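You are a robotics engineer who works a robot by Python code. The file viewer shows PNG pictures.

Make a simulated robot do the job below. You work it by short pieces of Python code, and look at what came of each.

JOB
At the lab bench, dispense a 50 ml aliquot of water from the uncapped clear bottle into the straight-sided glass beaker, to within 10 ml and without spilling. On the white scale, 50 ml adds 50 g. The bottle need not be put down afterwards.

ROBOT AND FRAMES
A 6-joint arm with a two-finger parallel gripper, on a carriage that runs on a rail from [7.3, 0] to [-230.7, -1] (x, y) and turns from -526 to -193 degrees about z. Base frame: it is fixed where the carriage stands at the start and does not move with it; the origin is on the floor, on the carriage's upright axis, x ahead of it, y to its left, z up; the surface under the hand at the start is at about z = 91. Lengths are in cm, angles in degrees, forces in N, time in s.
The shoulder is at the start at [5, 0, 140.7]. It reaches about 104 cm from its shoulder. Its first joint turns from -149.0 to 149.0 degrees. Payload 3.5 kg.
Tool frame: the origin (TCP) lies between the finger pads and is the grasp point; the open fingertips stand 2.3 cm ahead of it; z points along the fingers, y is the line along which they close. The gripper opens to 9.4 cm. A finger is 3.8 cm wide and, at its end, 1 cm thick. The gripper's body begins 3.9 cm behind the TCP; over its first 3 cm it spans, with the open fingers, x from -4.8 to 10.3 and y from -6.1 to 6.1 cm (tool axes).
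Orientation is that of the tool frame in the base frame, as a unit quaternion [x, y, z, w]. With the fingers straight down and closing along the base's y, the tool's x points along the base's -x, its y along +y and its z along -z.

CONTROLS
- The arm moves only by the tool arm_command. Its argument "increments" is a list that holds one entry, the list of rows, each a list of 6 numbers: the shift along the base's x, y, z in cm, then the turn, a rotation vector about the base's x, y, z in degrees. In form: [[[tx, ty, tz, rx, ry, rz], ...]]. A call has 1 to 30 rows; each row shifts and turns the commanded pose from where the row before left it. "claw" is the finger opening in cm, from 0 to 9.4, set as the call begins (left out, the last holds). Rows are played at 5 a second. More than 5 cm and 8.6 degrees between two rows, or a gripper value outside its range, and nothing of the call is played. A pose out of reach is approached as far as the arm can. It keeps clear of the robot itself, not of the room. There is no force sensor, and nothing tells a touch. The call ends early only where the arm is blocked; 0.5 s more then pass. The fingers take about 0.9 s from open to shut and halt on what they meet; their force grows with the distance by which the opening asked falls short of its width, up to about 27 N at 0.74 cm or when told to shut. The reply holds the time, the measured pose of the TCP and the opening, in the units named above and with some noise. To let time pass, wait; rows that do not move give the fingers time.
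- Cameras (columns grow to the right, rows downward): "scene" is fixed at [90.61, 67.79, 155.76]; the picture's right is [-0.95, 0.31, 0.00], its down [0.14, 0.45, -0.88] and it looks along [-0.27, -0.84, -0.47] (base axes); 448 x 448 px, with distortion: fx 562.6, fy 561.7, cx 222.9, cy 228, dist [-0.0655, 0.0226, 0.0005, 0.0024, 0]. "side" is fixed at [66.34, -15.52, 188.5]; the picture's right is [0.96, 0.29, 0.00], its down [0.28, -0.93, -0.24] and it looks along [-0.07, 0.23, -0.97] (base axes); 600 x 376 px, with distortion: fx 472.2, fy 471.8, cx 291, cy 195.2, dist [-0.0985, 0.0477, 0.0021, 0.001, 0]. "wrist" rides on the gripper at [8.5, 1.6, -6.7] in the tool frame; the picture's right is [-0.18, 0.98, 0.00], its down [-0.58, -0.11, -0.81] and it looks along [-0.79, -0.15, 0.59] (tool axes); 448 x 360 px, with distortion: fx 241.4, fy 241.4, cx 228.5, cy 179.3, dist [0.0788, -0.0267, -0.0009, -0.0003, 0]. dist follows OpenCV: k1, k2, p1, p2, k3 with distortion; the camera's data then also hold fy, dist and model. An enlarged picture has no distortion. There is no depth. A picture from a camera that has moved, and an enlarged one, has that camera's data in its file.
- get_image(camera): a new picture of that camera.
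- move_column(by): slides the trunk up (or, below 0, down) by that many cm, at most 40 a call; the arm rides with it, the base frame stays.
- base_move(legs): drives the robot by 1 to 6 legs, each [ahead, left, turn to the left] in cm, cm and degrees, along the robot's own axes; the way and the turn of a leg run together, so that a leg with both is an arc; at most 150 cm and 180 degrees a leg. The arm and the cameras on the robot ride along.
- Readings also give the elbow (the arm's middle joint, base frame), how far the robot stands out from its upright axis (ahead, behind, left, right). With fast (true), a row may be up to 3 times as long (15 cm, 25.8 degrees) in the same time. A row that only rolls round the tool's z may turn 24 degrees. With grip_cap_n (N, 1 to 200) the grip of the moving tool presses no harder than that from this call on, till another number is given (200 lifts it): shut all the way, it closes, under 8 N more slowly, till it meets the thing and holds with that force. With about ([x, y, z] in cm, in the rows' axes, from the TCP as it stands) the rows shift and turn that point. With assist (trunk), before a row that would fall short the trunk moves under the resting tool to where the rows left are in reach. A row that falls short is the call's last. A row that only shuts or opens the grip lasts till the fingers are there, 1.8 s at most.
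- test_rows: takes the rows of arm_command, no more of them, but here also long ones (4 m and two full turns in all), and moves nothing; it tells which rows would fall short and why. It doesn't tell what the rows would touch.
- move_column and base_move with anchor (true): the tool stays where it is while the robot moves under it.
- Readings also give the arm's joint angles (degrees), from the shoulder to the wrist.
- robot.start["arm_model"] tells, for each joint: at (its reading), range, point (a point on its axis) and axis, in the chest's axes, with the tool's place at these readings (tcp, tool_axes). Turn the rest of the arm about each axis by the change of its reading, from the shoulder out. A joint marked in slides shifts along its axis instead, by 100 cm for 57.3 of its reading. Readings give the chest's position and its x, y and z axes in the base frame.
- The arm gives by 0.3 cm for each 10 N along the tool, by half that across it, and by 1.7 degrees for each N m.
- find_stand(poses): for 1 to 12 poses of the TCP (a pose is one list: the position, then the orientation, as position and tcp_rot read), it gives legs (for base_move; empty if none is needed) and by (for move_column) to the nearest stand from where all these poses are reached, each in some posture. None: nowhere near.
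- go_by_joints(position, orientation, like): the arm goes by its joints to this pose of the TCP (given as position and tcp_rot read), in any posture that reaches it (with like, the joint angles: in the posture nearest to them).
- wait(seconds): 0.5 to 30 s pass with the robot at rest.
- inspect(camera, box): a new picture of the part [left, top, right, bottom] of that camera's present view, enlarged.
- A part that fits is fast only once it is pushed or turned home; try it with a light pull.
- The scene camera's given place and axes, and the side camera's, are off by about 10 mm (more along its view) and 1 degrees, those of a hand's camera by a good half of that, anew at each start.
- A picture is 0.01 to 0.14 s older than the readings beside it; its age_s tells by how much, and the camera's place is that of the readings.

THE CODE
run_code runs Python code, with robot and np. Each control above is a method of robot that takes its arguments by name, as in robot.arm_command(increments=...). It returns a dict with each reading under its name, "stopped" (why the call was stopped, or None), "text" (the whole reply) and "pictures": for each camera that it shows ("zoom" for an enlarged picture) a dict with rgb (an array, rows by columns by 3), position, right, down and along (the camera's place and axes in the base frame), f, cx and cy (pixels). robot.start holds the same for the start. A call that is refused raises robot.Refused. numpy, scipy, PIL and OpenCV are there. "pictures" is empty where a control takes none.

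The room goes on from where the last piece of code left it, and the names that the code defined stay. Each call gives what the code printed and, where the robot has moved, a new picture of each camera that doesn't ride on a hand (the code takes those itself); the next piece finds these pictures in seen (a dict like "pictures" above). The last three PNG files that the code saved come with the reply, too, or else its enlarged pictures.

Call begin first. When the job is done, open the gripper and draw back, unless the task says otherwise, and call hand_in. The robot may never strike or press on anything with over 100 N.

Request:
begin()

```text
The code runs in /workdir/runs/start0.
time: 0.0
position: [59.13, 20.9, 123.51]
tcp_rot: [0.0, 1.0, 0.0, 0.0]
gripper_width: 9.39
joint angles: [-21.1, 0.0, 5.0, 5.3, 0.0, -90.0, 21.1]
elbow: [49.58, 17.46, 140.6]
trunk travel left (down, up): [-93.2, 3.8]
robot x, y, heading: [-0.02, 0.13, 0.2]
stands out: [63.9, 251.8, 27.0, 21.9]
chest position: [-0.03, 0.0, 140.75]
chest axes: [[1.0, 0.0, 0.0], [0.0, 1.0, 0.0], [0.0, 0.0, 1.0]]
at 0 s; pictures: scene, side
```

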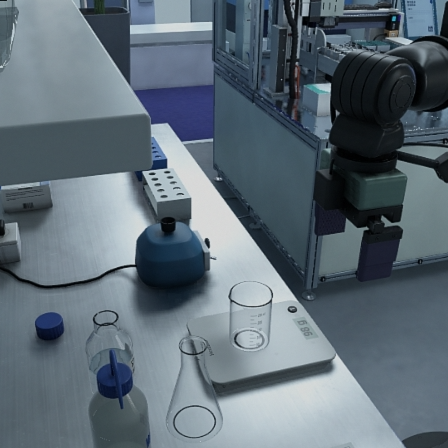

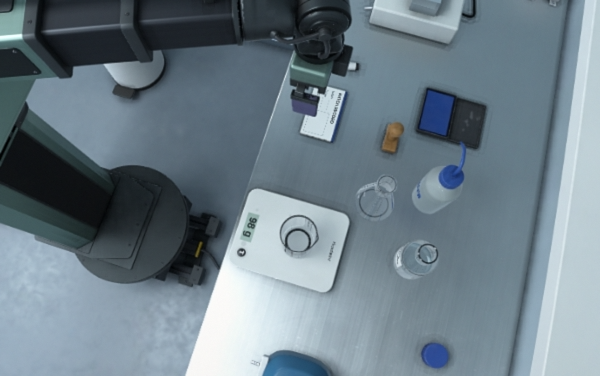

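```python
print(robot.start.keys())
print(robot.start['arm_model'])
from PIL import Image
def sv(p,name,k=1):
    im=Image.fromarray(p['rgb'].astype('uint8'))
    if k!=1: im=im.resize((int(im.width*k),int(im.height*k)),Image.LANCZOS)
    im.save(name)
w=robot.get_image(camera='wrist'); print(w['text'])
p=w['pictures']['wrist']; print({k:v for k,v in p.items() if k!='rgb'})
sv(p,'w.png',2)
z1=robot.inspect(camera='side',box=[220,130,480,310]); print(z1['text']); sv(z1['pictures']['zoom'],'z1.png')
z2=robot.inspect(camera='scene',box=[60,260,340,448]); sv(z2['pictures']['zoom'],'z2.png')
print({k:v for k,v in z2['pictures']['zoom'].items() if k!='rgb'})
```

```text
dict_keys(['stopped', 'text', 'time', 'position', 'tcp_rot', 'gripper_width', 'joint angles', 'elbow', 'trunk travel left (down, up)', 'robot x, y, heading', 'stands out', 'chest position', 'chest axes', 'pictures', 'arm_model'])
{'at': [-21.13, 0.0, 4.95, 5.33, 0.0, -90.0, 21.13], 'range': [[-147.0, 147.0], [0.0, 0.0], [0.0, 14.0], [0.0, 14.0], [-164.0, 164.0], [-115.0, 115.0], [-172.0, 172.0]], 'point': [[5.0, 0.0, -11.0], [5.0, 0.0, 0.0], [39.18, 13.21, 0.0], [49.73, 17.29, 0.0], [49.73, 17.29, 0.0], [59.06, 20.89, 0.0], [59.06, 20.89, -6.5]], 'axis': [[0.0, 0.0, -1.0], [0.0, 0.0, 0.0], [0.9328, 0.3605, 0.0], [0.9328, 0.3605, 0.0], [0.9328, 0.3605, 0.0], [0.3605, -0.9328, 0.0001], [0.0, -0.0001, -1.0]], 'slides': [False, False, True, True, False, False, False], 'tcp': [59.06, 20.89, -17.2], 'tool_axes': [[-1.0, 0.0, 0.0], [0.0, 1.0, -0.0001], [0.0, -0.0001, -1.0]]}
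taken
{'position': array([ 50.54,  22.48, 130.21]), 'right': array([ 1.838e-01,  9.830e-01, -7.000e-04]), 'down': array([ 0.5821, -0.1083,  0.8059]), 'along': array([ 0.7921, -0.1485, -0.5921]), 'f': 241.4, 'cx': 228.5, 'cy': 179.3, 'fy': 241.4, 'dist': array([ 0.0788, -0.0267, -0.0009, -0.0003,  0.    ]), 'model': 'radial', 'age_s': 0.045}
2.06 times; it has an f, cx and cy of its own
{'position': array([ 90.61,  67.79, 155.76]), 'right': array([-0.9518,  0.3068,  0.    ]), 'down': array([ 0.1443,  0.4476, -0.8825]), 'along': array([-0.2707, -0.8399, -0.4703]), 'f': 887.6, 'cx': 261.5, 'cy': 79.6, 'age_s': 0.049}
at 0 s; pictures: w.png, z1.png, z2.png
```

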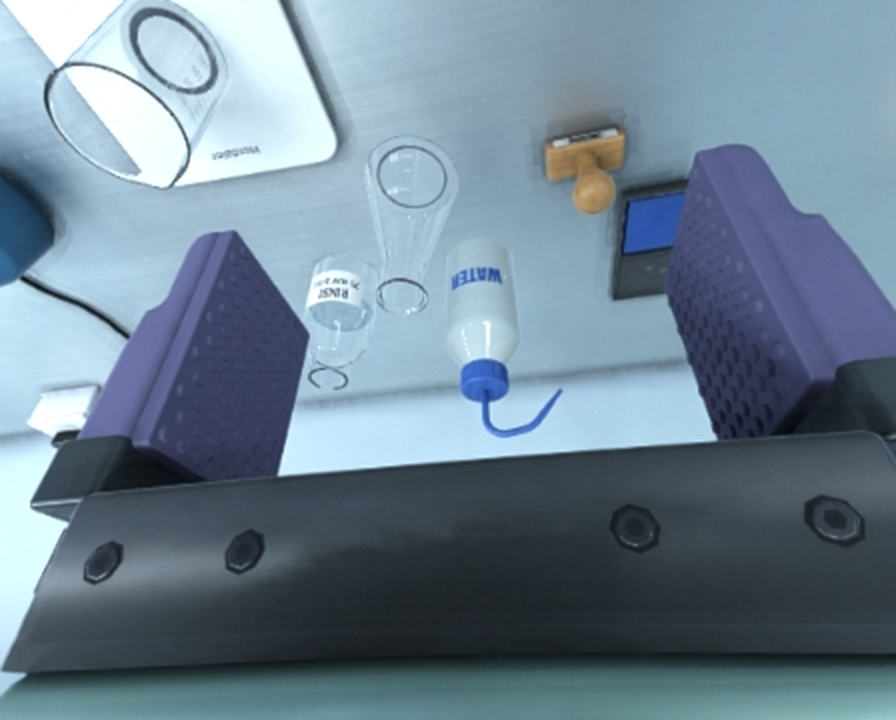

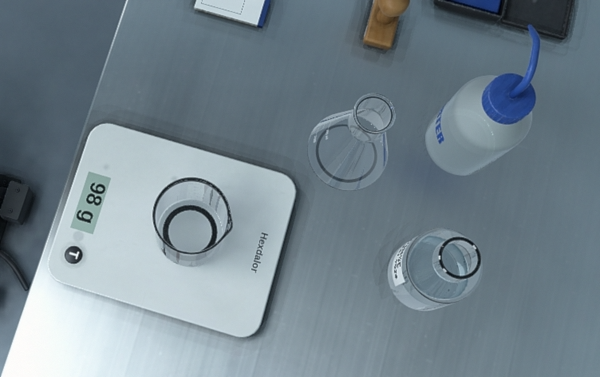

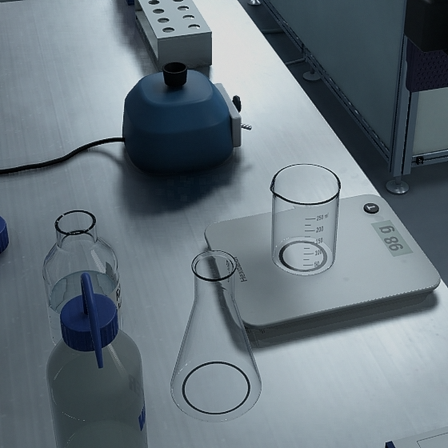

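```python
import cv2
def ray(p,u,v):
    K=np.array([[p['f'],0,p['cx']],[0,p.get('fy',p['f']),p['cy']],[0,0,1.]])
    d=p.get('dist',np.zeros(5))
    x,y=cv2.undistortPoints(np.array([[[u,v]]],float),K,np.array(d,float))[0,0]
    r=np.array(p['along'])+x*np.array(p['right'])+y*np.array(p['down'])
    return np.array(p['position'],float),r/np.linalg.norm(r)
def proj(p,X):
    X=np.atleast_2d(X)-np.array(p['position'])
    c=np.stack([X@p['right'],X@p['down'],X@p['along']],1)
    K=np.array([[p['f'],0,p['cx']],[0,p.get('fy',p['f']),p['cy']],[0,0,1.]])
    d=np.array(p.get('dist',np.zeros(5)),float)
    return cv2.projectPoints(c,np.zeros(3),np.zeros(3),K,d)[0][:,0]
def tri(*rs):
    A=np.zeros((3,3));b=np.zeros(3)
    for o,d in rs:
        M=np.eye(3)-np.outer(d,d);A+=M;b+=M@o
    X=np.linalg.solve(A,b)
    return X,[round(float(np.linalg.norm(np.cross(X-o,d))),2) for o,d in rs]
def onz(p,u,v,z):
    o,d=ray(p,u,v);return o+d*(z-o[2])/d[2]
W0=p; S1=z1['pictures']['zoom']; C1=z2['pictures']['zoom']
print('bottle mouth',tri(ray(S1,459,257),ray(C1,76,222),ray(W0,328/2,378/2)))
print('beaker rim',tri(ray(S1,191,215),ray(C1,306,184),ray(W0,118/2,124/2)))
print('beaker bot',tri(ray(S1,190,229),ray(C1,303,257),ray(W0,174/2,51/2)))
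print('flask mouth',tri(ray(S1,373,113),ray(C1,214,266),ray(W0,402/2,297/2)))
print('flask bot',tri(ray(S1,346,153),ray(C1,216,388),ray(W0,412/2,177/2)))
print('wash cap',tri(ray(S1,512,96),ray(C1,89,312),ray(W0,485/2,385/2)))
a=robot.inspect(camera='side',box=[380,225,455,295])['pictures']['zoom']; sv(a,'a.png',1.5)
b=robot.inspect(camera='scene',box=[65,300,155,400])['pictures']['zoom']; sv(b,'b.png',1.5)
c=robot.inspect(camera='wrist',box=[125,115,205,205])['pictures']['zoom']; sv(c,'c.png',1.5)
```

```text
bottle mouth (array([ 86.61276049,   1.72373655, 105.20505945]), [0.42, 1.6, 1.83])
beaker rim (array([ 63.05530108,  -1.247921  , 102.53525267]), [0.48, 1.52, 1.71])
beaker bot (array([63.05178129, -1.01323846, 93.31188961]), [0.51, 1.55, 1.84])
flask mouth (array([ 76.28899397,  12.00537732, 105.86536666]), [0.58, 1.47, 1.81])
flask bot (array([76.21206181, 11.8356874 , 91.34199403]), [0.71, 1.6, 2.13])
wash cap (array([ 87.18980103,  16.51904066, 107.5487153 ]), [0.7, 1.69, 2.11])
at 0 s; pictures: a.png, b.png, c.png
```

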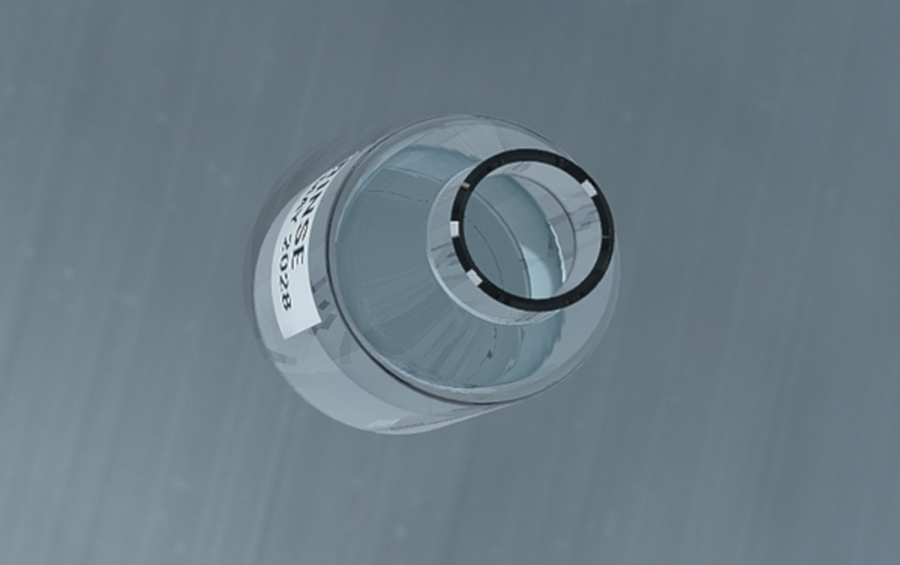

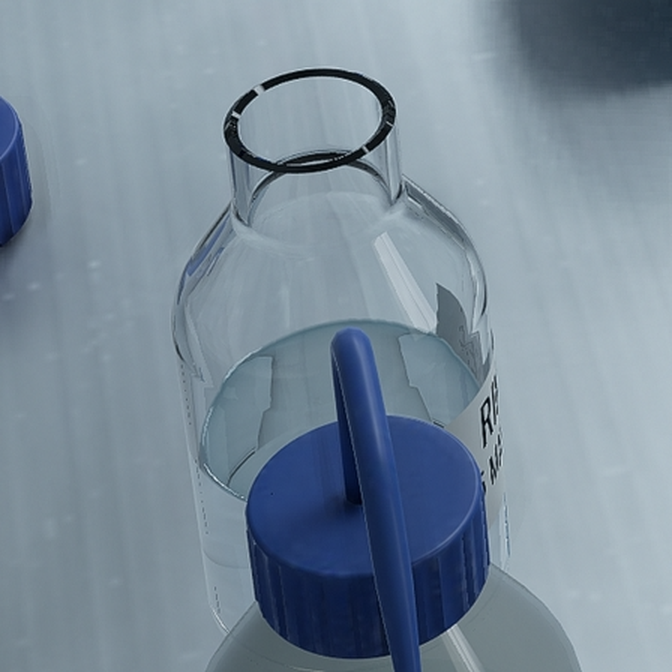

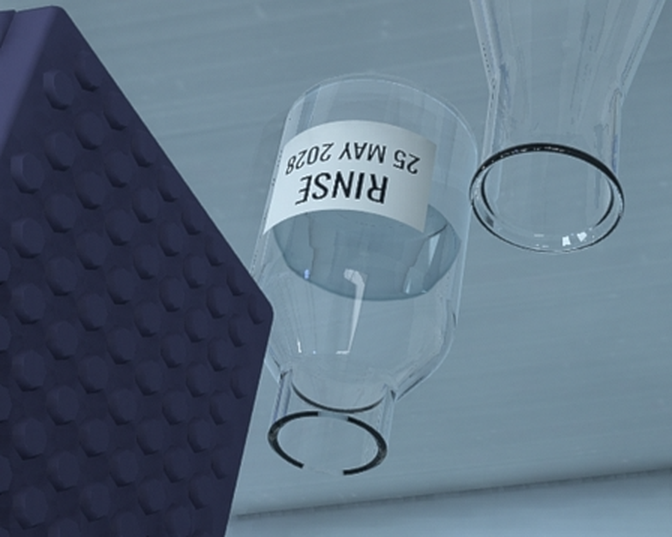

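```python
print(robot.test_rows(increments=[[[0,0,-4,0,0,0]]*5])['text'])
print(robot.test_rows(increments=[[[0,0,0,0,-8,0]]*8])['text'])
print(robot.test_rows(increments=[[[0,-4,0,0,0,0]]*8])['text'])
SIDE0=robot.start['pictures']['side']; SCENE0=robot.start['pictures']['scene']
# shelf edge
o1,d1=ray(SIDE0,585,5);_,d2=ray(SIDE0,531,372); n=np.cross(d1,d2)
for uv in [(150,112),(92,3),(150,165)]:
    o,d=ray(SCENE0,*uv); print(uv,o+d*((o1-o)@n)/(d@n))
for nm,uv in dict(cap=(435,355),vortex=(297,352),edge1=(187,375),edge2=(280,105),sc1=(250,188),sc2=(352,213),sc3=(330,294),sc4=(226,260),disp=(250,227)).items(): print(nm,onz(SIDE0,*uv,93).round(1))
a=robot.inspect(camera='side',box=[100,0,400,140])['pictures']['zoom']; sv(a,'a.png',1.5)
b=robot.inspect(camera='scene',box=[200,20,448,300])['pictures']['zoom']; sv(b,'b.png',1.5)
sv(SCENE0,'c.png',2)
```

```text
would fall short: row 1, 2, 3, 4, 5 (row 1: the arm can't take that pose from this posture; short by 4.0 cm and 0.0 degrees; the last pose is in reach with the trunk moved by -20.0 cm; with assist the robot looks for a place from which the rows are in reach)
would fall short: row 2, 3, 4, 5, 6, 7, 8 (row 2: the arm can't take that pose from this posture; short by 0.2 cm and 8.0 degrees; no clear posture reaches the last pose from here; with assist the robot looks for a place from which the rows are in reach)
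every row is in reach
(150, 112) [ 86.19882337  43.49112536 148.58689082]
(92, 3) [ 85.51381737  14.18751227 150.30788049]
(150, 165) [ 86.86267259  46.43325349 147.24041958]
cap [ 95.6 -15.3  93. ]
vortex [ 69.6 -22.3  93. ]
edge1 [ 50.5 -32.6  93. ]
edge2 [51.2 26.4 93. ]
sc1 [50.8  6.5 93. ]
sc2 [72.6  7.4 93. ]
sc3 [72.7 -9.7 93. ]
sc4 [50.7 -9.3 93. ]
disp [53.3 -1.4 93. ]
at 0 s; pictures: scene, side, a.png, b.png, c.png
```

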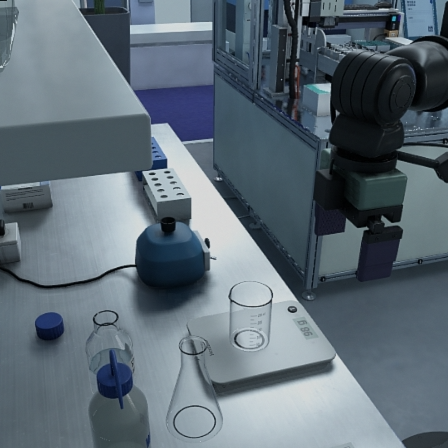

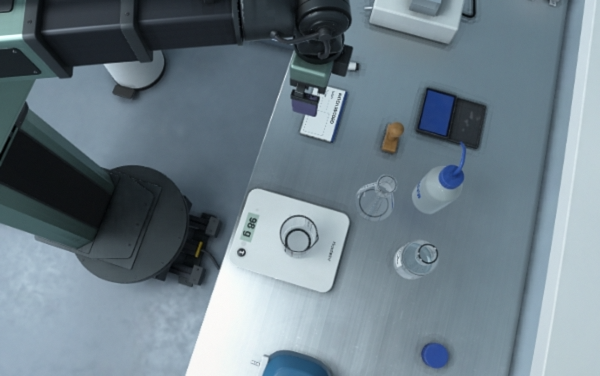

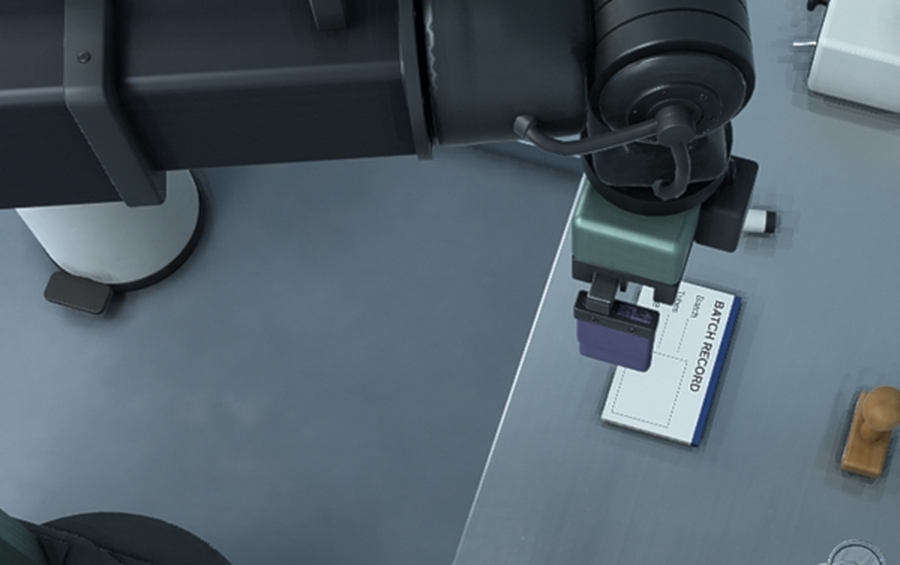

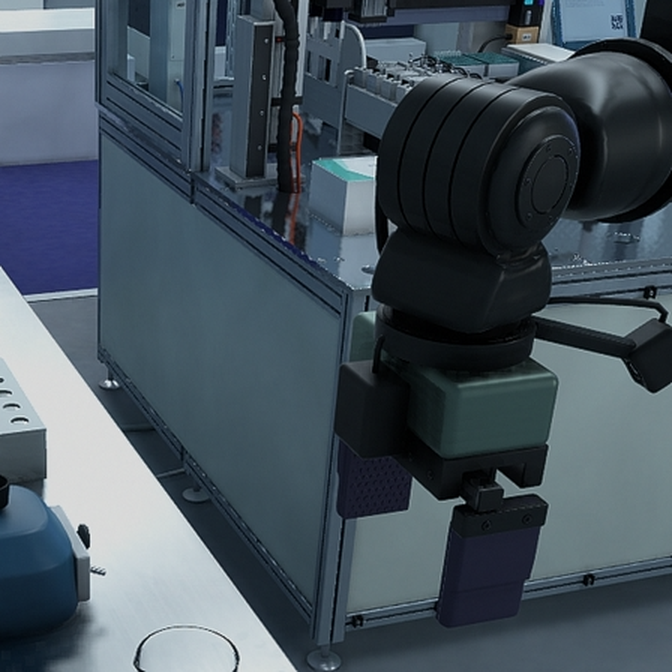

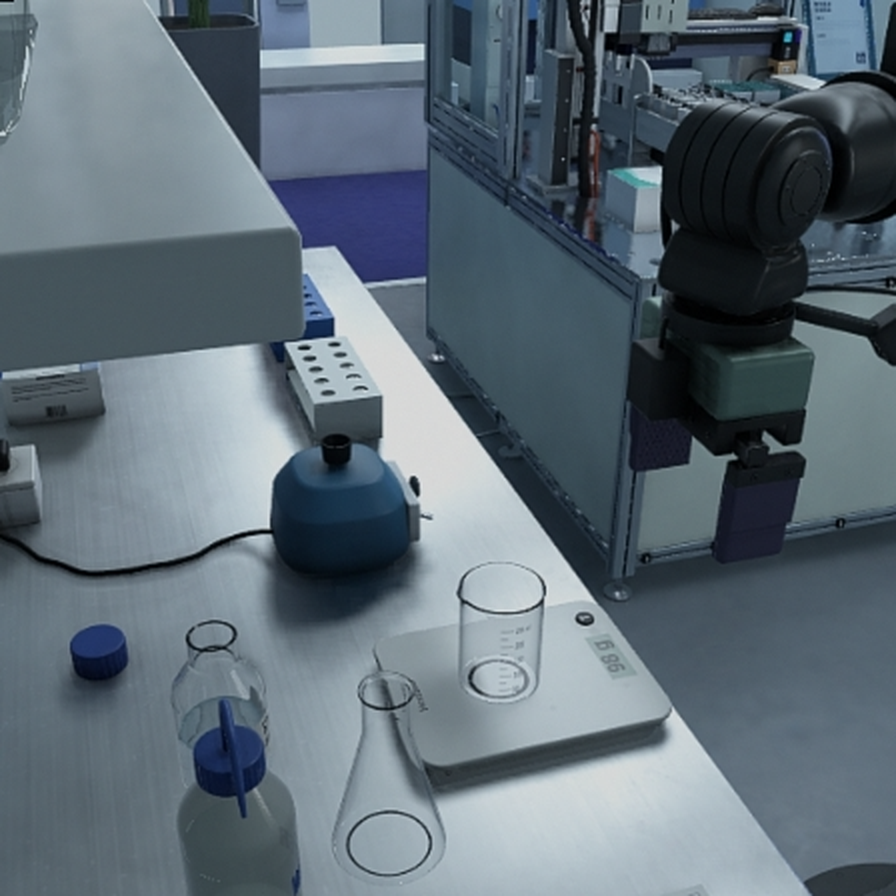

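```python
from scipy.spatial.transform import Rotation as Rot
np.set_printoptions(precision=2,suppress=True,linewidth=160)
def Rx(a):return Rot.from_euler('x',a,degrees=True).as_matrix()
def Ry(a):return Rot.from_euler('y',a,degrees=True).as_matrix()
def Rz(a):return Rot.from_euler('z',a,degrees=True).as_matrix()
R0=Ry(-90)@np.diag([-1.,1,-1]); LT=17.2
ST=dict(robot.start)
def upd(r):
    global ST
    if 'position' in r: ST=dict(r)
    return r
def shoulder():
    c=np.array(ST['chest position']);A=np.array(ST['chest axes']); h=np.degrees(np.arctan2(A[0][1],A[0][0]))
    return c+5*A[0],h
def fk(q):
    # q: j1, radius, j5, j6, j7
    s,h=shoulder(); A=Rz(h-q[0]); R=A@Rx(q[2])@Ry(-q[3])@Rx(q[4])@R0
    W=s+A[:,0]*q[1]; return W+LT*R[:,2],R
def qnow():
    j=ST['joint angles']; return np.array([j[0],40.01+(j[2]+j[3])*100/57.3,j[4],j[5],j[6]])
def pose(): return np.array(ST['position'],float),Rot.from_quat(ST['tcp_rot']).as_matrix()
def ik(Wxy,R,near=None):
    s,h=shoulder(); d=np.array(Wxy[:2])-s[:2]; hd=np.degrees(np.arctan2(d[1],d[0]))
    M=Rz(hd).T@R@R0.T
    a,b,c=Rot.from_matrix(M).as_euler('XYX',degrees=True)
    wr=lambda x:(x+180)%360-180
    sols=[np.array([wr(h-hd),np.hypot(*d),wr(a),-b,wr(c)]),np.array([wr(h-hd),np.hypot(*d),wr(a+180),b,wr(c+180)])]
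    if near is None: return sols
    return min(sols,key=lambda s:np.abs(s-near)[2:].sum())
def okq(q): return 40<=q[1]<=88.8 and abs(q[2])<163 and abs(q[3])<114 and abs(q[4])<171
def rows_from(poses,p0,Rp):
    rows=[]
    for p1,R1 in poses:
        rows.append([float(x) for x in np.r_[p1-p0,Rot.from_matrix(R1@Rp.T).as_rotvec(degrees=True)]]);p0,Rp=p1,R1
    return rows
QC=qnow()
def show():
    print('t',ST['time'],'pos',ST['position'],'q',qnow(),'grip',ST['gripper_width'],'chest',ST['chest position'],'stopped',ST['stopped'])
def runq(qs,**kw):
    global QC
    for i in range(0,len(qs),30):
        ch=qs[i:i+30]
        assert all(okq(q) for q in ch),ch
        rows=rows_from([fk(q) for q in ch],*fk(QC))
        r=upd(robot.arm_command(increments=[rows],**kw))
        if r['stopped']: print('STOPPED',r['text']); QC=qnow(); return r
        QC=np.array(ch[-1])
    return r
def goq(q1,vl=2.5,va=6,**kw):
    q1=np.array(q1,float); ts=np.linspace(0,1,41); P=[fk(QC+(q1-QC)*t) for t in ts]
    rr=np.array(rows_from(P[1:],*P[0])); L=np.linalg.norm(rr[:,:3],axis=1).max()*40; A=np.linalg.norm(rr[:,3:],axis=1).max()*40
    n=int(np.ceil(max(L/vl,A/va,1)*1.3))+1
    t=np.arange(1,n+1)/n; s=0.5*t+0.5*(1-np.cos(np.pi*t))/2
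    return runq([QC+(q1-QC)*x for x in s],**kw)
def toolR(psi,al,roll=0):
    # heading psi, pitched down al, camera on top at roll 0
    return Rz(psi)@Ry(al)@Rx(180+roll)@R0
print(fk(QC),pose())
WV=[]
def wshot(name=None,k=2):
    p=robot.get_image(camera='wrist')['pictures']['wrist']; p=dict(p); p['pose']=pose(); WV.append(p)
    if name: sv(p,name,k)
    return p
wshot()
r=goq([0,60,0,-90,0]); show(); print(r['text']); print(r['pictures'].keys())
wshot('a.png')
```

```text
(array([ 59.07,  20.87, 123.55]), array([[-1., -0., -0.],
       [ 0.,  1.,  0.],
       [ 0.,  0., -1.]])) (array([ 59.13,  20.9 , 123.51]), array([[-1.,  0.,  0.],
       [ 0.,  1.,  0.],
       [ 0.,  0., -1.]]))
t 3.1 pos [64.9, 0.13, 123.48] q [ -0.1   59.91   0.   -90.     0.1 ] grip 9.39 chest [-0.03, 0.02, 140.75] stopped None
time: 3.1
position: [64.9, 0.13, 123.48]
tcp_rot: [0.0, 1.0, 0.0, 0.0]
gripper_width: 9.39
joint angles: [-0.1, 0.0, 5.5, 5.9, 0.0, -90.0, 0.1]
elbow: [54.78, -0.05, 140.74]
joints allow a turn about the tool's z of: [170.0, -170.0]
trunk travel left (down, up): [-93.2, 3.8]
robot x, y, heading: [-0.02, 0.13, 0.2]
stands out: [69.7, 251.8, 23.0, 21.8]
chest position: [-0.03, 0.02, 140.75]
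chest axes: [[1.0, 0.0, 0.0], [0.0, 1.0, -0.0001], [0.0, 0.0001, 1.0]]
dict_keys([])
at 3 s; pictures: scene, side, a.png
```

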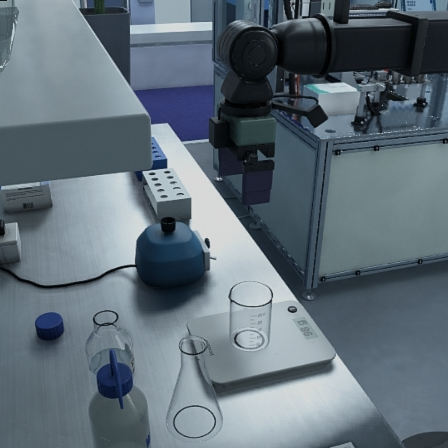

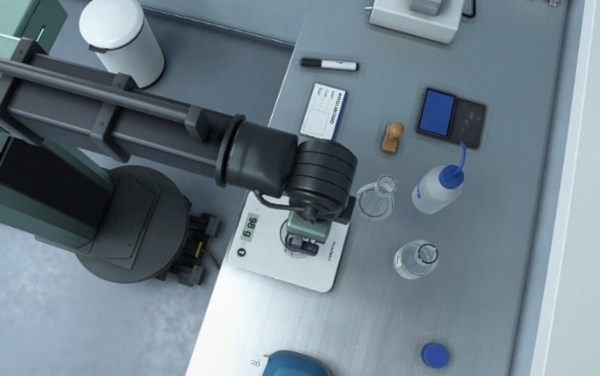

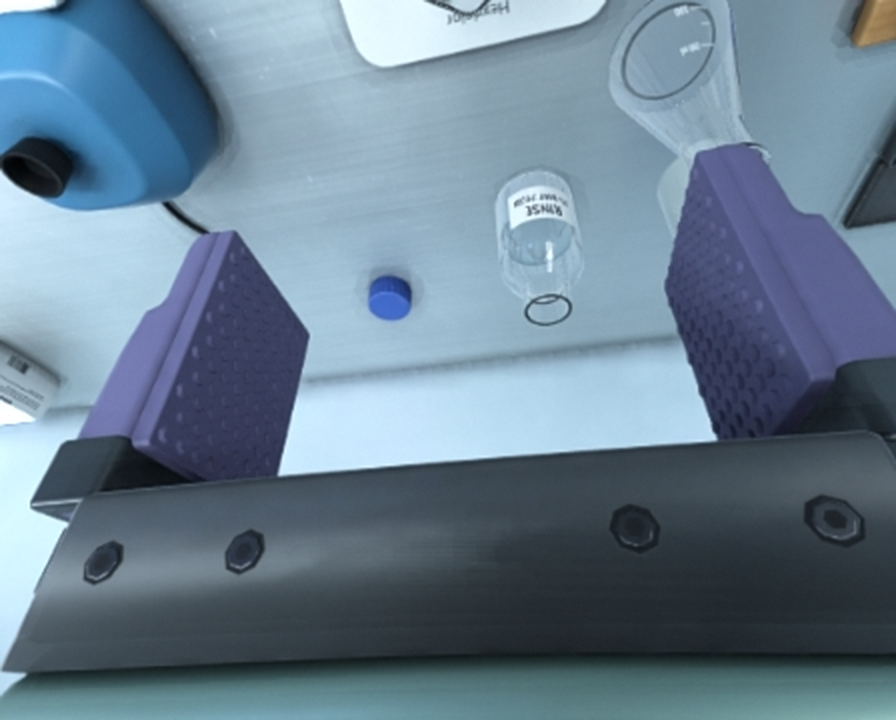

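```python
FE=dict(bm=([86.6,1.7,105.2],1.75),br=([63.05,-1.2,102.5],3.3),bb=([63.05,-1.0,93.3],2.3),fm=([76.3,12,105.9],1.8),fb=([76.2,11.8,91.3],3.0))
OBS=[]
def zooms(cam,p,tag):
    H,W=p['rgb'].shape[:2]
    for k,(c,rad) in FE.items():
        if (np.array(c)-p['position'])@p['along']<5: continue
        u,v=proj(p,np.array(c,float))[0]; dep=(np.array(c)-p['position'])@p['along']
        h=p['f']*(rad*1.25+2)/dep
        if not(h*.4<u<W-h*.4 and h*.4<v<H-h*.4): continue
        box=[int(max(0,u-h)),int(max(0,v-h)),int(min(W,u+h)),int(min(H,v+h))]
        try: z=dict(robot.inspect(camera=cam,box=box)['pictures']['zoom'])
        except robot.Refused as e: print(e); continue
        OBS.append(dict(cam=cam,tag=tag,k=k,z=z,pose=pose()))
def sheet(ims,name,s=240,n=5):
    M=Image.new('RGB',(s*n,s*((len(ims)+n-1)//n)))
    for i,a in enumerate(ims):
        im=Image.fromarray(a.astype('uint8')); im.thumbnail((s,s),Image.LANCZOS); M.paste(im,(s*(i%n),s*(i//n)))
    M.save(name)
goq([0,44,0,-90,0]); show(); p=wshot(); zooms('wrist',p,'A')
goq([22,66,0,-90,-85]); show(); p=wshot(); zooms('wrist',p,'B')
zooms('side',seen['side'],'S')
goq([-28,68,0,-90,95]); show(); p=wshot(); zooms('wrist',p,'C')
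zooms('scene',seen['scene'],'Sc')
sheet([w['rgb'] for w in WV[-3:]],'a.png',448,3)
sheet([o['z']['rgb'] for o in OBS],'b.png')
print([(o['tag'],o['k'],o['z']['rgb'].shape[:2]) for o in OBS])
```

```text
t 5.5 pos [48.87, -0.06, 123.5] q [ -0.1   44.02   0.   -89.9    0.1 ] grip 9.39 chest [-0.04, 0.0, 140.75] stopped None
t 9.7 pos [66.24, -25.01, 123.44] q [ 22.2   66.01   0.3  -90.   -85.  ] grip 9.39 chest [-0.02, 0.0, 140.75] stopped None
t 16.9 pos [64.99, 31.8, 123.51] q [-28.    67.93  -0.1  -90.1   95.1 ] grip 9.39 chest [-0.04, -0.01, 140.75] stopped None
[('A', 'bm', (358, 448)), ('A', 'br', (358, 448)), ('A', 'bb', (358, 448)), ('A', 'fm', (358, 448)), ('A', 'fb', (358, 448)), ('B', 'bm', (358, 448)), ('B', 'br', (358, 448)), ('B', 'bb', (358, 448)), ('B', 'fm', (358, 448)), ('B', 'fb', (358, 448)), ('S', 'bm', (377, 600)), ('S', 'br', (377, 600)), ('S', 'bb', (377, 600)), ('S', 'fm', (377, 600)), ('S', 'fb', (377, 600)), ('C', 'bm', (358, 448)), ('C', 'br', (358, 448)), ('C', 'bb', (358, 448)), ('C', 'fm', (358, 448)), ('C', 'fb', (358, 448)), ('Sc', 'bm', (448, 448)), ('Sc', 'br', (448, 448)), ('Sc', 'bb', (448, 448)), ('Sc', 'fm', (448, 448)), ('Sc', 'fb', (448, 448))]
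at 17 s; pictures: scene, side, a.png, b.png
```

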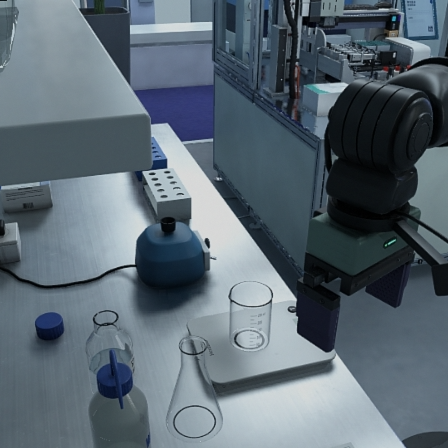

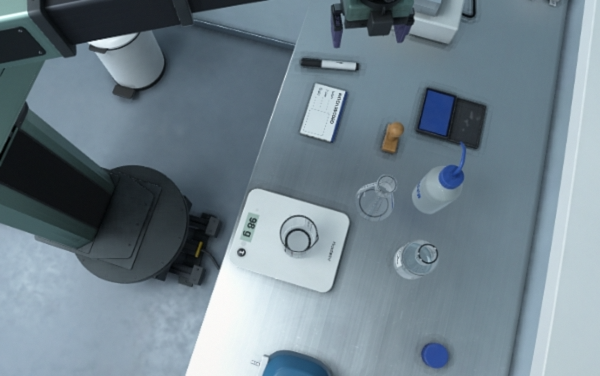

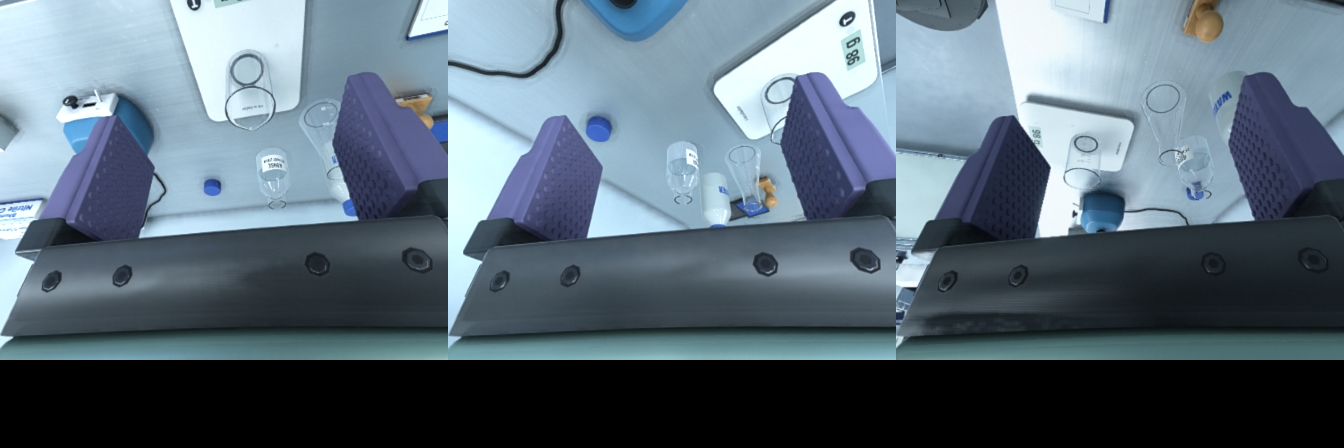

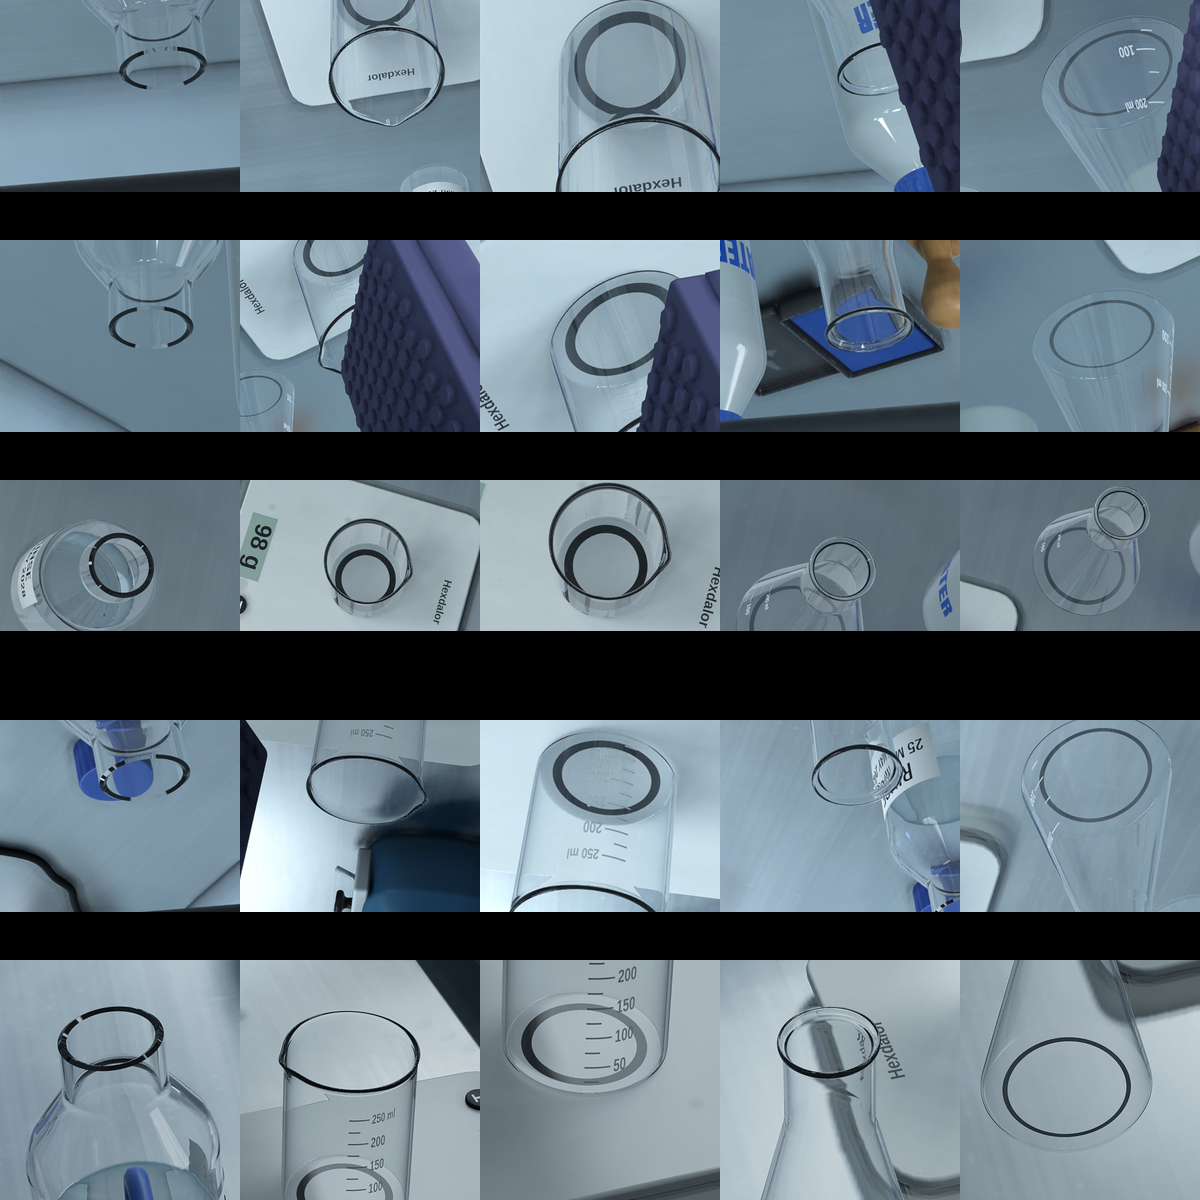

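```python
from scipy.optimize import minimize,least_squares
from scipy.ndimage import map_coordinates,gaussian_filter
from PIL import ImageDraw
ini={'A':dict(bm=(163.5,68),br=(147,74),bb=(150,63),fb=(156,71)),'B':dict(bm=(151,87),bb=(143,87),fm=(149,89),fb=(142,95)),
'S':dict(bm=(121,85),br=(127,80),bb=(125,85),fm=(122,88),fb=(121,87)),'C':dict(bm=(145,57),br=(125,68),bb=(126,58),fm=(137,54),fb=(136,55)),'Sc':dict(bm=(111,78),br=(110,91),bb=(104,83),fm=(110,82),fb=(107,127))}
TH=np.linspace(0,2*np.pi,120,endpoint=False); CIR=np.stack([np.cos(TH),np.sin(TH),0*TH],1)
def ringfit(z,uv,zz,rad):
    g=z['rgb'].astype(float).mean(2); g=np.clip(gaussian_filter(g,1.5)-gaussian_filter(g,7),-25,0)
    c=onz(z,*uv,zz)
    def f(x):
        P=proj(z,np.array([x[0],x[1],zz])+x[2]*CIR); return map_coordinates(g,[P[:,1],P[:,0]],order=1).mean()
    best=min((minimize(f,[c[0],c[1],rad*s],method='Nelder-Mead',options=dict(initial_simplex=np.array([c[0],c[1],rad*s])+np.r_[np.zeros((1,3)),np.eye(3)*.08])) for s in (.85,.92,1,1.08,1.15)),key=lambda r:r.fun)
    return np.array([best.x[0],best.x[1],zz]),best.x[2]
ims=[];USE=[]
for o in OBS:
    if o['k'] not in ini[o['tag']]: continue
    z=o['z']; uv=np.array(ini[o['tag']][o['k']])*z['rgb'].shape[1]/240
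    c,rad=ringfit(z,uv,FE[o['k']][0][2],FE[o['k']][1]); o['d']=(c-z['position'])/np.linalg.norm(c-z['position']); o['ang']=rad/np.linalg.norm(c-z['position']); USE.append(o)
    im=Image.fromarray(z['rgb'].astype('uint8')); d=ImageDraw.Draw(im)
    for u,v in proj(z,c+rad*CIR)[::4]: d.ellipse([u-2,v-2,u+2,v+2],fill='red')
    ims.append(np.array(im))
sheet(ims,'a.png',200,6)
keys=list(FE)
def corr(x,cam,pos,Rt=None):
    i={'wrist':0,'side':6,'scene':12}[cam]; dt=x[i:i+3]; dR=Rot.from_rotvec(x[i+3:i+6],degrees=True).as_matrix()
    if cam=='wrist': dt=Rt@dt; dR=Rt@dR@Rt.T
    return pos+dt,dR
def res(x):
    out=[]
    for o in USE:
        po,dR=corr(x,o['cam'],o['z']['position'],o['pose'][1]); X=x[18+3*keys.index(o['k']):][:3]
        v=X-po; n=np.linalg.norm(v); out+=list(np.cross(v/n,dR@o['d'])/(0.003 if o['cam']=='wrist' else 0.001))
        if o['k']!='fm': out.append((o['ang']*n/x[33+keys.index(o['k'])]-1)/0.01)
    out+=list(x[:3]/.35)+list(x[3:6]/.4)+list(x[6:9]/.8)+list(x[9:12]/.7)+list(x[12:15]/.8)+list(x[15:18]/.7)
    P=x[18:33].reshape(5,3); out+=list((P[1,:2]-P[2,:2])/.05)+list((P[3,:2]-P[4,:2])/.05)+[x[36]-1.8]
    return np.array(out)
x0=np.r_[np.zeros(18),np.concatenate([FE[k][0] for k in keys]),[FE[k][1] for k in keys]]
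s=least_squares(res,x0,loss='soft_l1'); CAL=s.x; print(CAL[:18].reshape(3,6)); sd=np.sqrt(np.diag(np.linalg.inv(s.jac.T@s.jac)))
for i,k in enumerate(keys): print(k,CAL[18+3*i:21+3*i],CAL[33+i].round(2),sd[18+3*i:21+3*i])
print(np.abs(s.fun).max(),np.sqrt((s.fun**2).mean()))
def fix(p,cam,Rt=None):
    if cam=='wrist' and Rt is None: Rt=p['pose'][1] if 'pose' in p else pose()[1]
    po,dR=corr(CAL,cam,np.array(p['position']),Rt); q=dict(p); q['position']=po
    for k in ('right','down','along'): q[k]=dR@np.array(p[k])
    return q
```

```text
[[-0.4  -0.19  0.06  0.09 -0.06  0.29]
 [-0.32  0.7   1.07  0.45  0.18  0.11]
 [-0.15  1.76 -0.38  1.06  0.04 -0.11]]
bm [ 86.69   3.18 104.1 ] 1.72 [0.14 0.13 0.62]
br [ 62.86   0.23 101.91] 3.5 [0.22 0.14 0.61]
bb [62.86  0.24 92.32] 2.3 [0.22 0.14 0.73]
fm [ 76.12  13.33 105.25] 1.8 [0.09 0.17 0.58]
fb [76.13 13.33 90.53] 3.02 [0.1  0.17 0.77]
97.74626371039159 9.364760140736923
at 17 s; pictures: a.png
```

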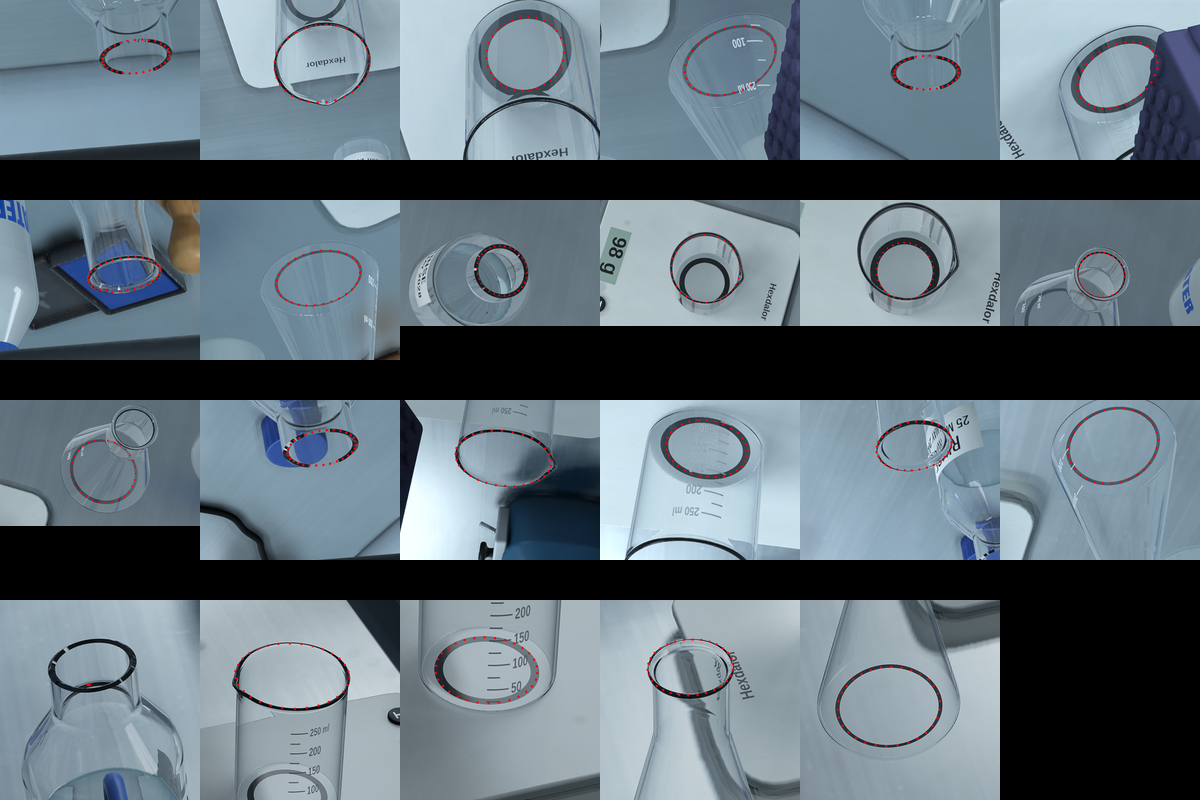

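```python
o=[o for o in USE if o['tag']=='Sc' and o['k']=='bm'][0]
def ringfit(z,uv,zz,rad,sig=2.5):
    g=z['rgb'].astype(float).mean(2); g=np.clip(gaussian_filter(g,sig)-gaussian_filter(g,10),-25,0)
    c=onz(z,*uv,zz)
    def f(x):
        P=proj(z,np.array([x[0],x[1],zz])+x[2]*CIR); return map_coordinates(g,[P[:,1],P[:,0]],order=1).mean()+100*max(0,abs(x[2]/rad-1)-.15)
    best=min((minimize(f,[c[0],c[1],rad*s],method='Nelder-Mead',options=dict(initial_simplex=np.array([c[0],c[1],rad*s])+np.r_[np.zeros((1,3)),np.eye(3)*.08])) for s in (.92,1,1.08)),key=lambda r:r.fun)
    return np.array([best.x[0],best.x[1],zz]),best.x[2]
z=o['z'];c,rad=ringfit(z,np.array([111,78])*448/240,105.2,1.72); o['d']=(c-z['position'])/np.linalg.norm(c-z['position']); o['ang']=rad/np.linalg.norm(c-z['position'])
for i,k in enumerate(keys): FE[k]=(list(CAL[18+3*i:21+3*i]),CAL[33+i])
n0=len(OBS)
q=ik([62,-14],toolR(60,20)); print(q)
goq([13,58,0,-90,95]); show()
goq(q[0]); show()
r=upd(robot.move_column(by=-14)); show()
p=wshot('a.png'); zooms('wrist',p,'D')
```

```text
[array([ 13.78,  58.73,  69.24, -74.78,  95.68]), array([  13.78,   58.73, -110.76,   74.78,  -84.32])]
t 22.6 pos [61.52, -13.23, 123.47] q [ 13.    57.99  -0.1  -89.8   95.1 ] grip 9.39 chest [-0.04, -0.02, 140.75] stopped None
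t 26.4 pos [70.06, 0.14, 134.8] q [ 13.8   58.86  69.1  -74.8   95.9 ] grip 9.39 chest [-0.03, 0.0, 140.75] stopped None
t 28.3 pos [70.12, 0.09, 120.8] q [ 13.8   58.68  69.3  -74.8   95.8 ] grip 9.39 chest [-0.06, -0.02, 126.7] stopped None
at 28 s; pictures: scene, side, a.png
```

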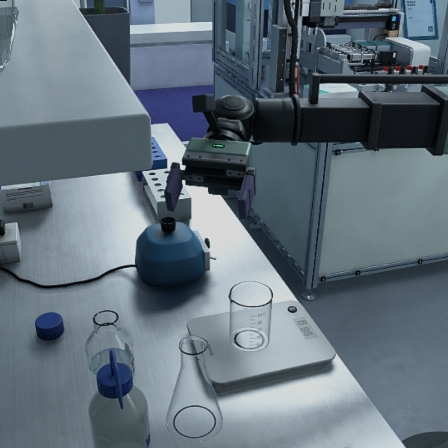

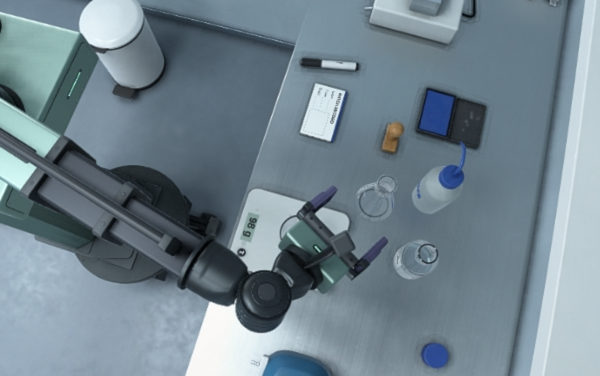

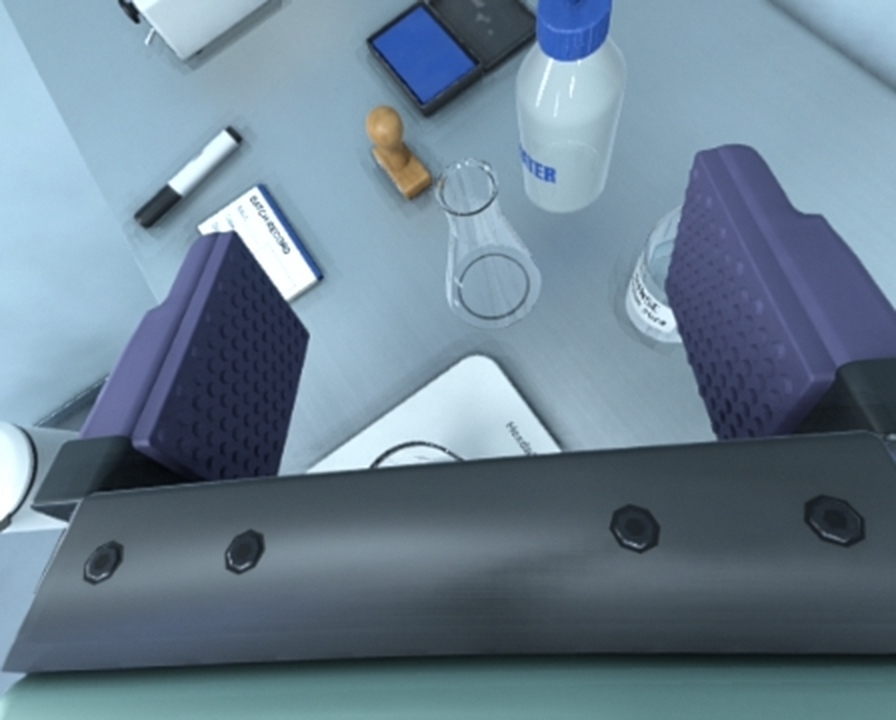

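```python
goq(ik([50,-14],toolR(40,22),QC)); show(); p=wshot(); zooms('wrist',p,'E')
goq(ik([74,-22],toolR(75,22),QC)); show(); p=wshot(); zooms('wrist',p,'F')
goq(ik([56,-24],toolR(60,5,-35),QC)); show(); p=wshot(); zooms('wrist',p,'G')
ims=[]
NEW=OBS[n0:]
for o in NEW:
    z=o['z']; zf=fix(z,'wrist',o['pose'][1]); uv=proj(zf,np.array(FE[o['k']][0]))[0]
    c,rad=ringfit(z,uv,FE[o['k']][0][2],FE[o['k']][1]); o['d']=(c-z['position'])/np.linalg.norm(c-z['position']); o['ang']=rad/np.linalg.norm(c-z['position'])
    im=Image.fromarray(z['rgb'].astype('uint8')); d=ImageDraw.Draw(im)
    for u,v in proj(z,c+rad*CIR)[::4]: d.ellipse([u-2,v-2,u+2,v+2],fill='red')
    ims.append(np.array(im))
sheet(ims,'a.png',240,5); print([(i,o['tag'],o['k']) for i,o in enumerate(NEW)])
sheet([w['rgb'] for w in WV[-3:]],'b.png',448,3)
```

```text
t 29.9 pos [62.29, -3.8, 120.36] q [ 17.3   47.17  64.3  -59.9  103.7 ] grip 9.39 chest [0.1, 0.01, 126.64] stopped None
t 32.6 pos [77.98, -6.7, 120.32] q [ 17.7   72.12  68.   -92.6   89.1 ] grip 9.39 chest [0.07, 0.01, 126.64] stopped None
t 35.0 pos [64.55, -9.26, 125.27] q [ 25.3   56.41  84.9  -85.1   55.4 ] grip 9.39 chest [0.1, 0.0, 126.64] stopped None
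[(0, 'D', 'bm'), (1, 'D', 'br'), (2, 'D', 'bb'), (3, 'D', 'fm'), (4, 'D', 'fb'), (5, 'E', 'bm'), (6, 'E', 'br'), (7, 'E', 'bb'), (8, 'E', 'fm'), (9, 'E', 'fb'), (10, 'F', 'bm'), (11, 'F', 'br'), (12, 'F', 'bb'), (13, 'F', 'fm'), (14, 'F', 'fb'), (15, 'G', 'bm'), (16, 'G', 'br'), (17, 'G', 'bb'), (18, 'G', 'fm'), (19, 'G', 'fb')]
at 35 s; pictures: scene, side, a.png, b.png
```

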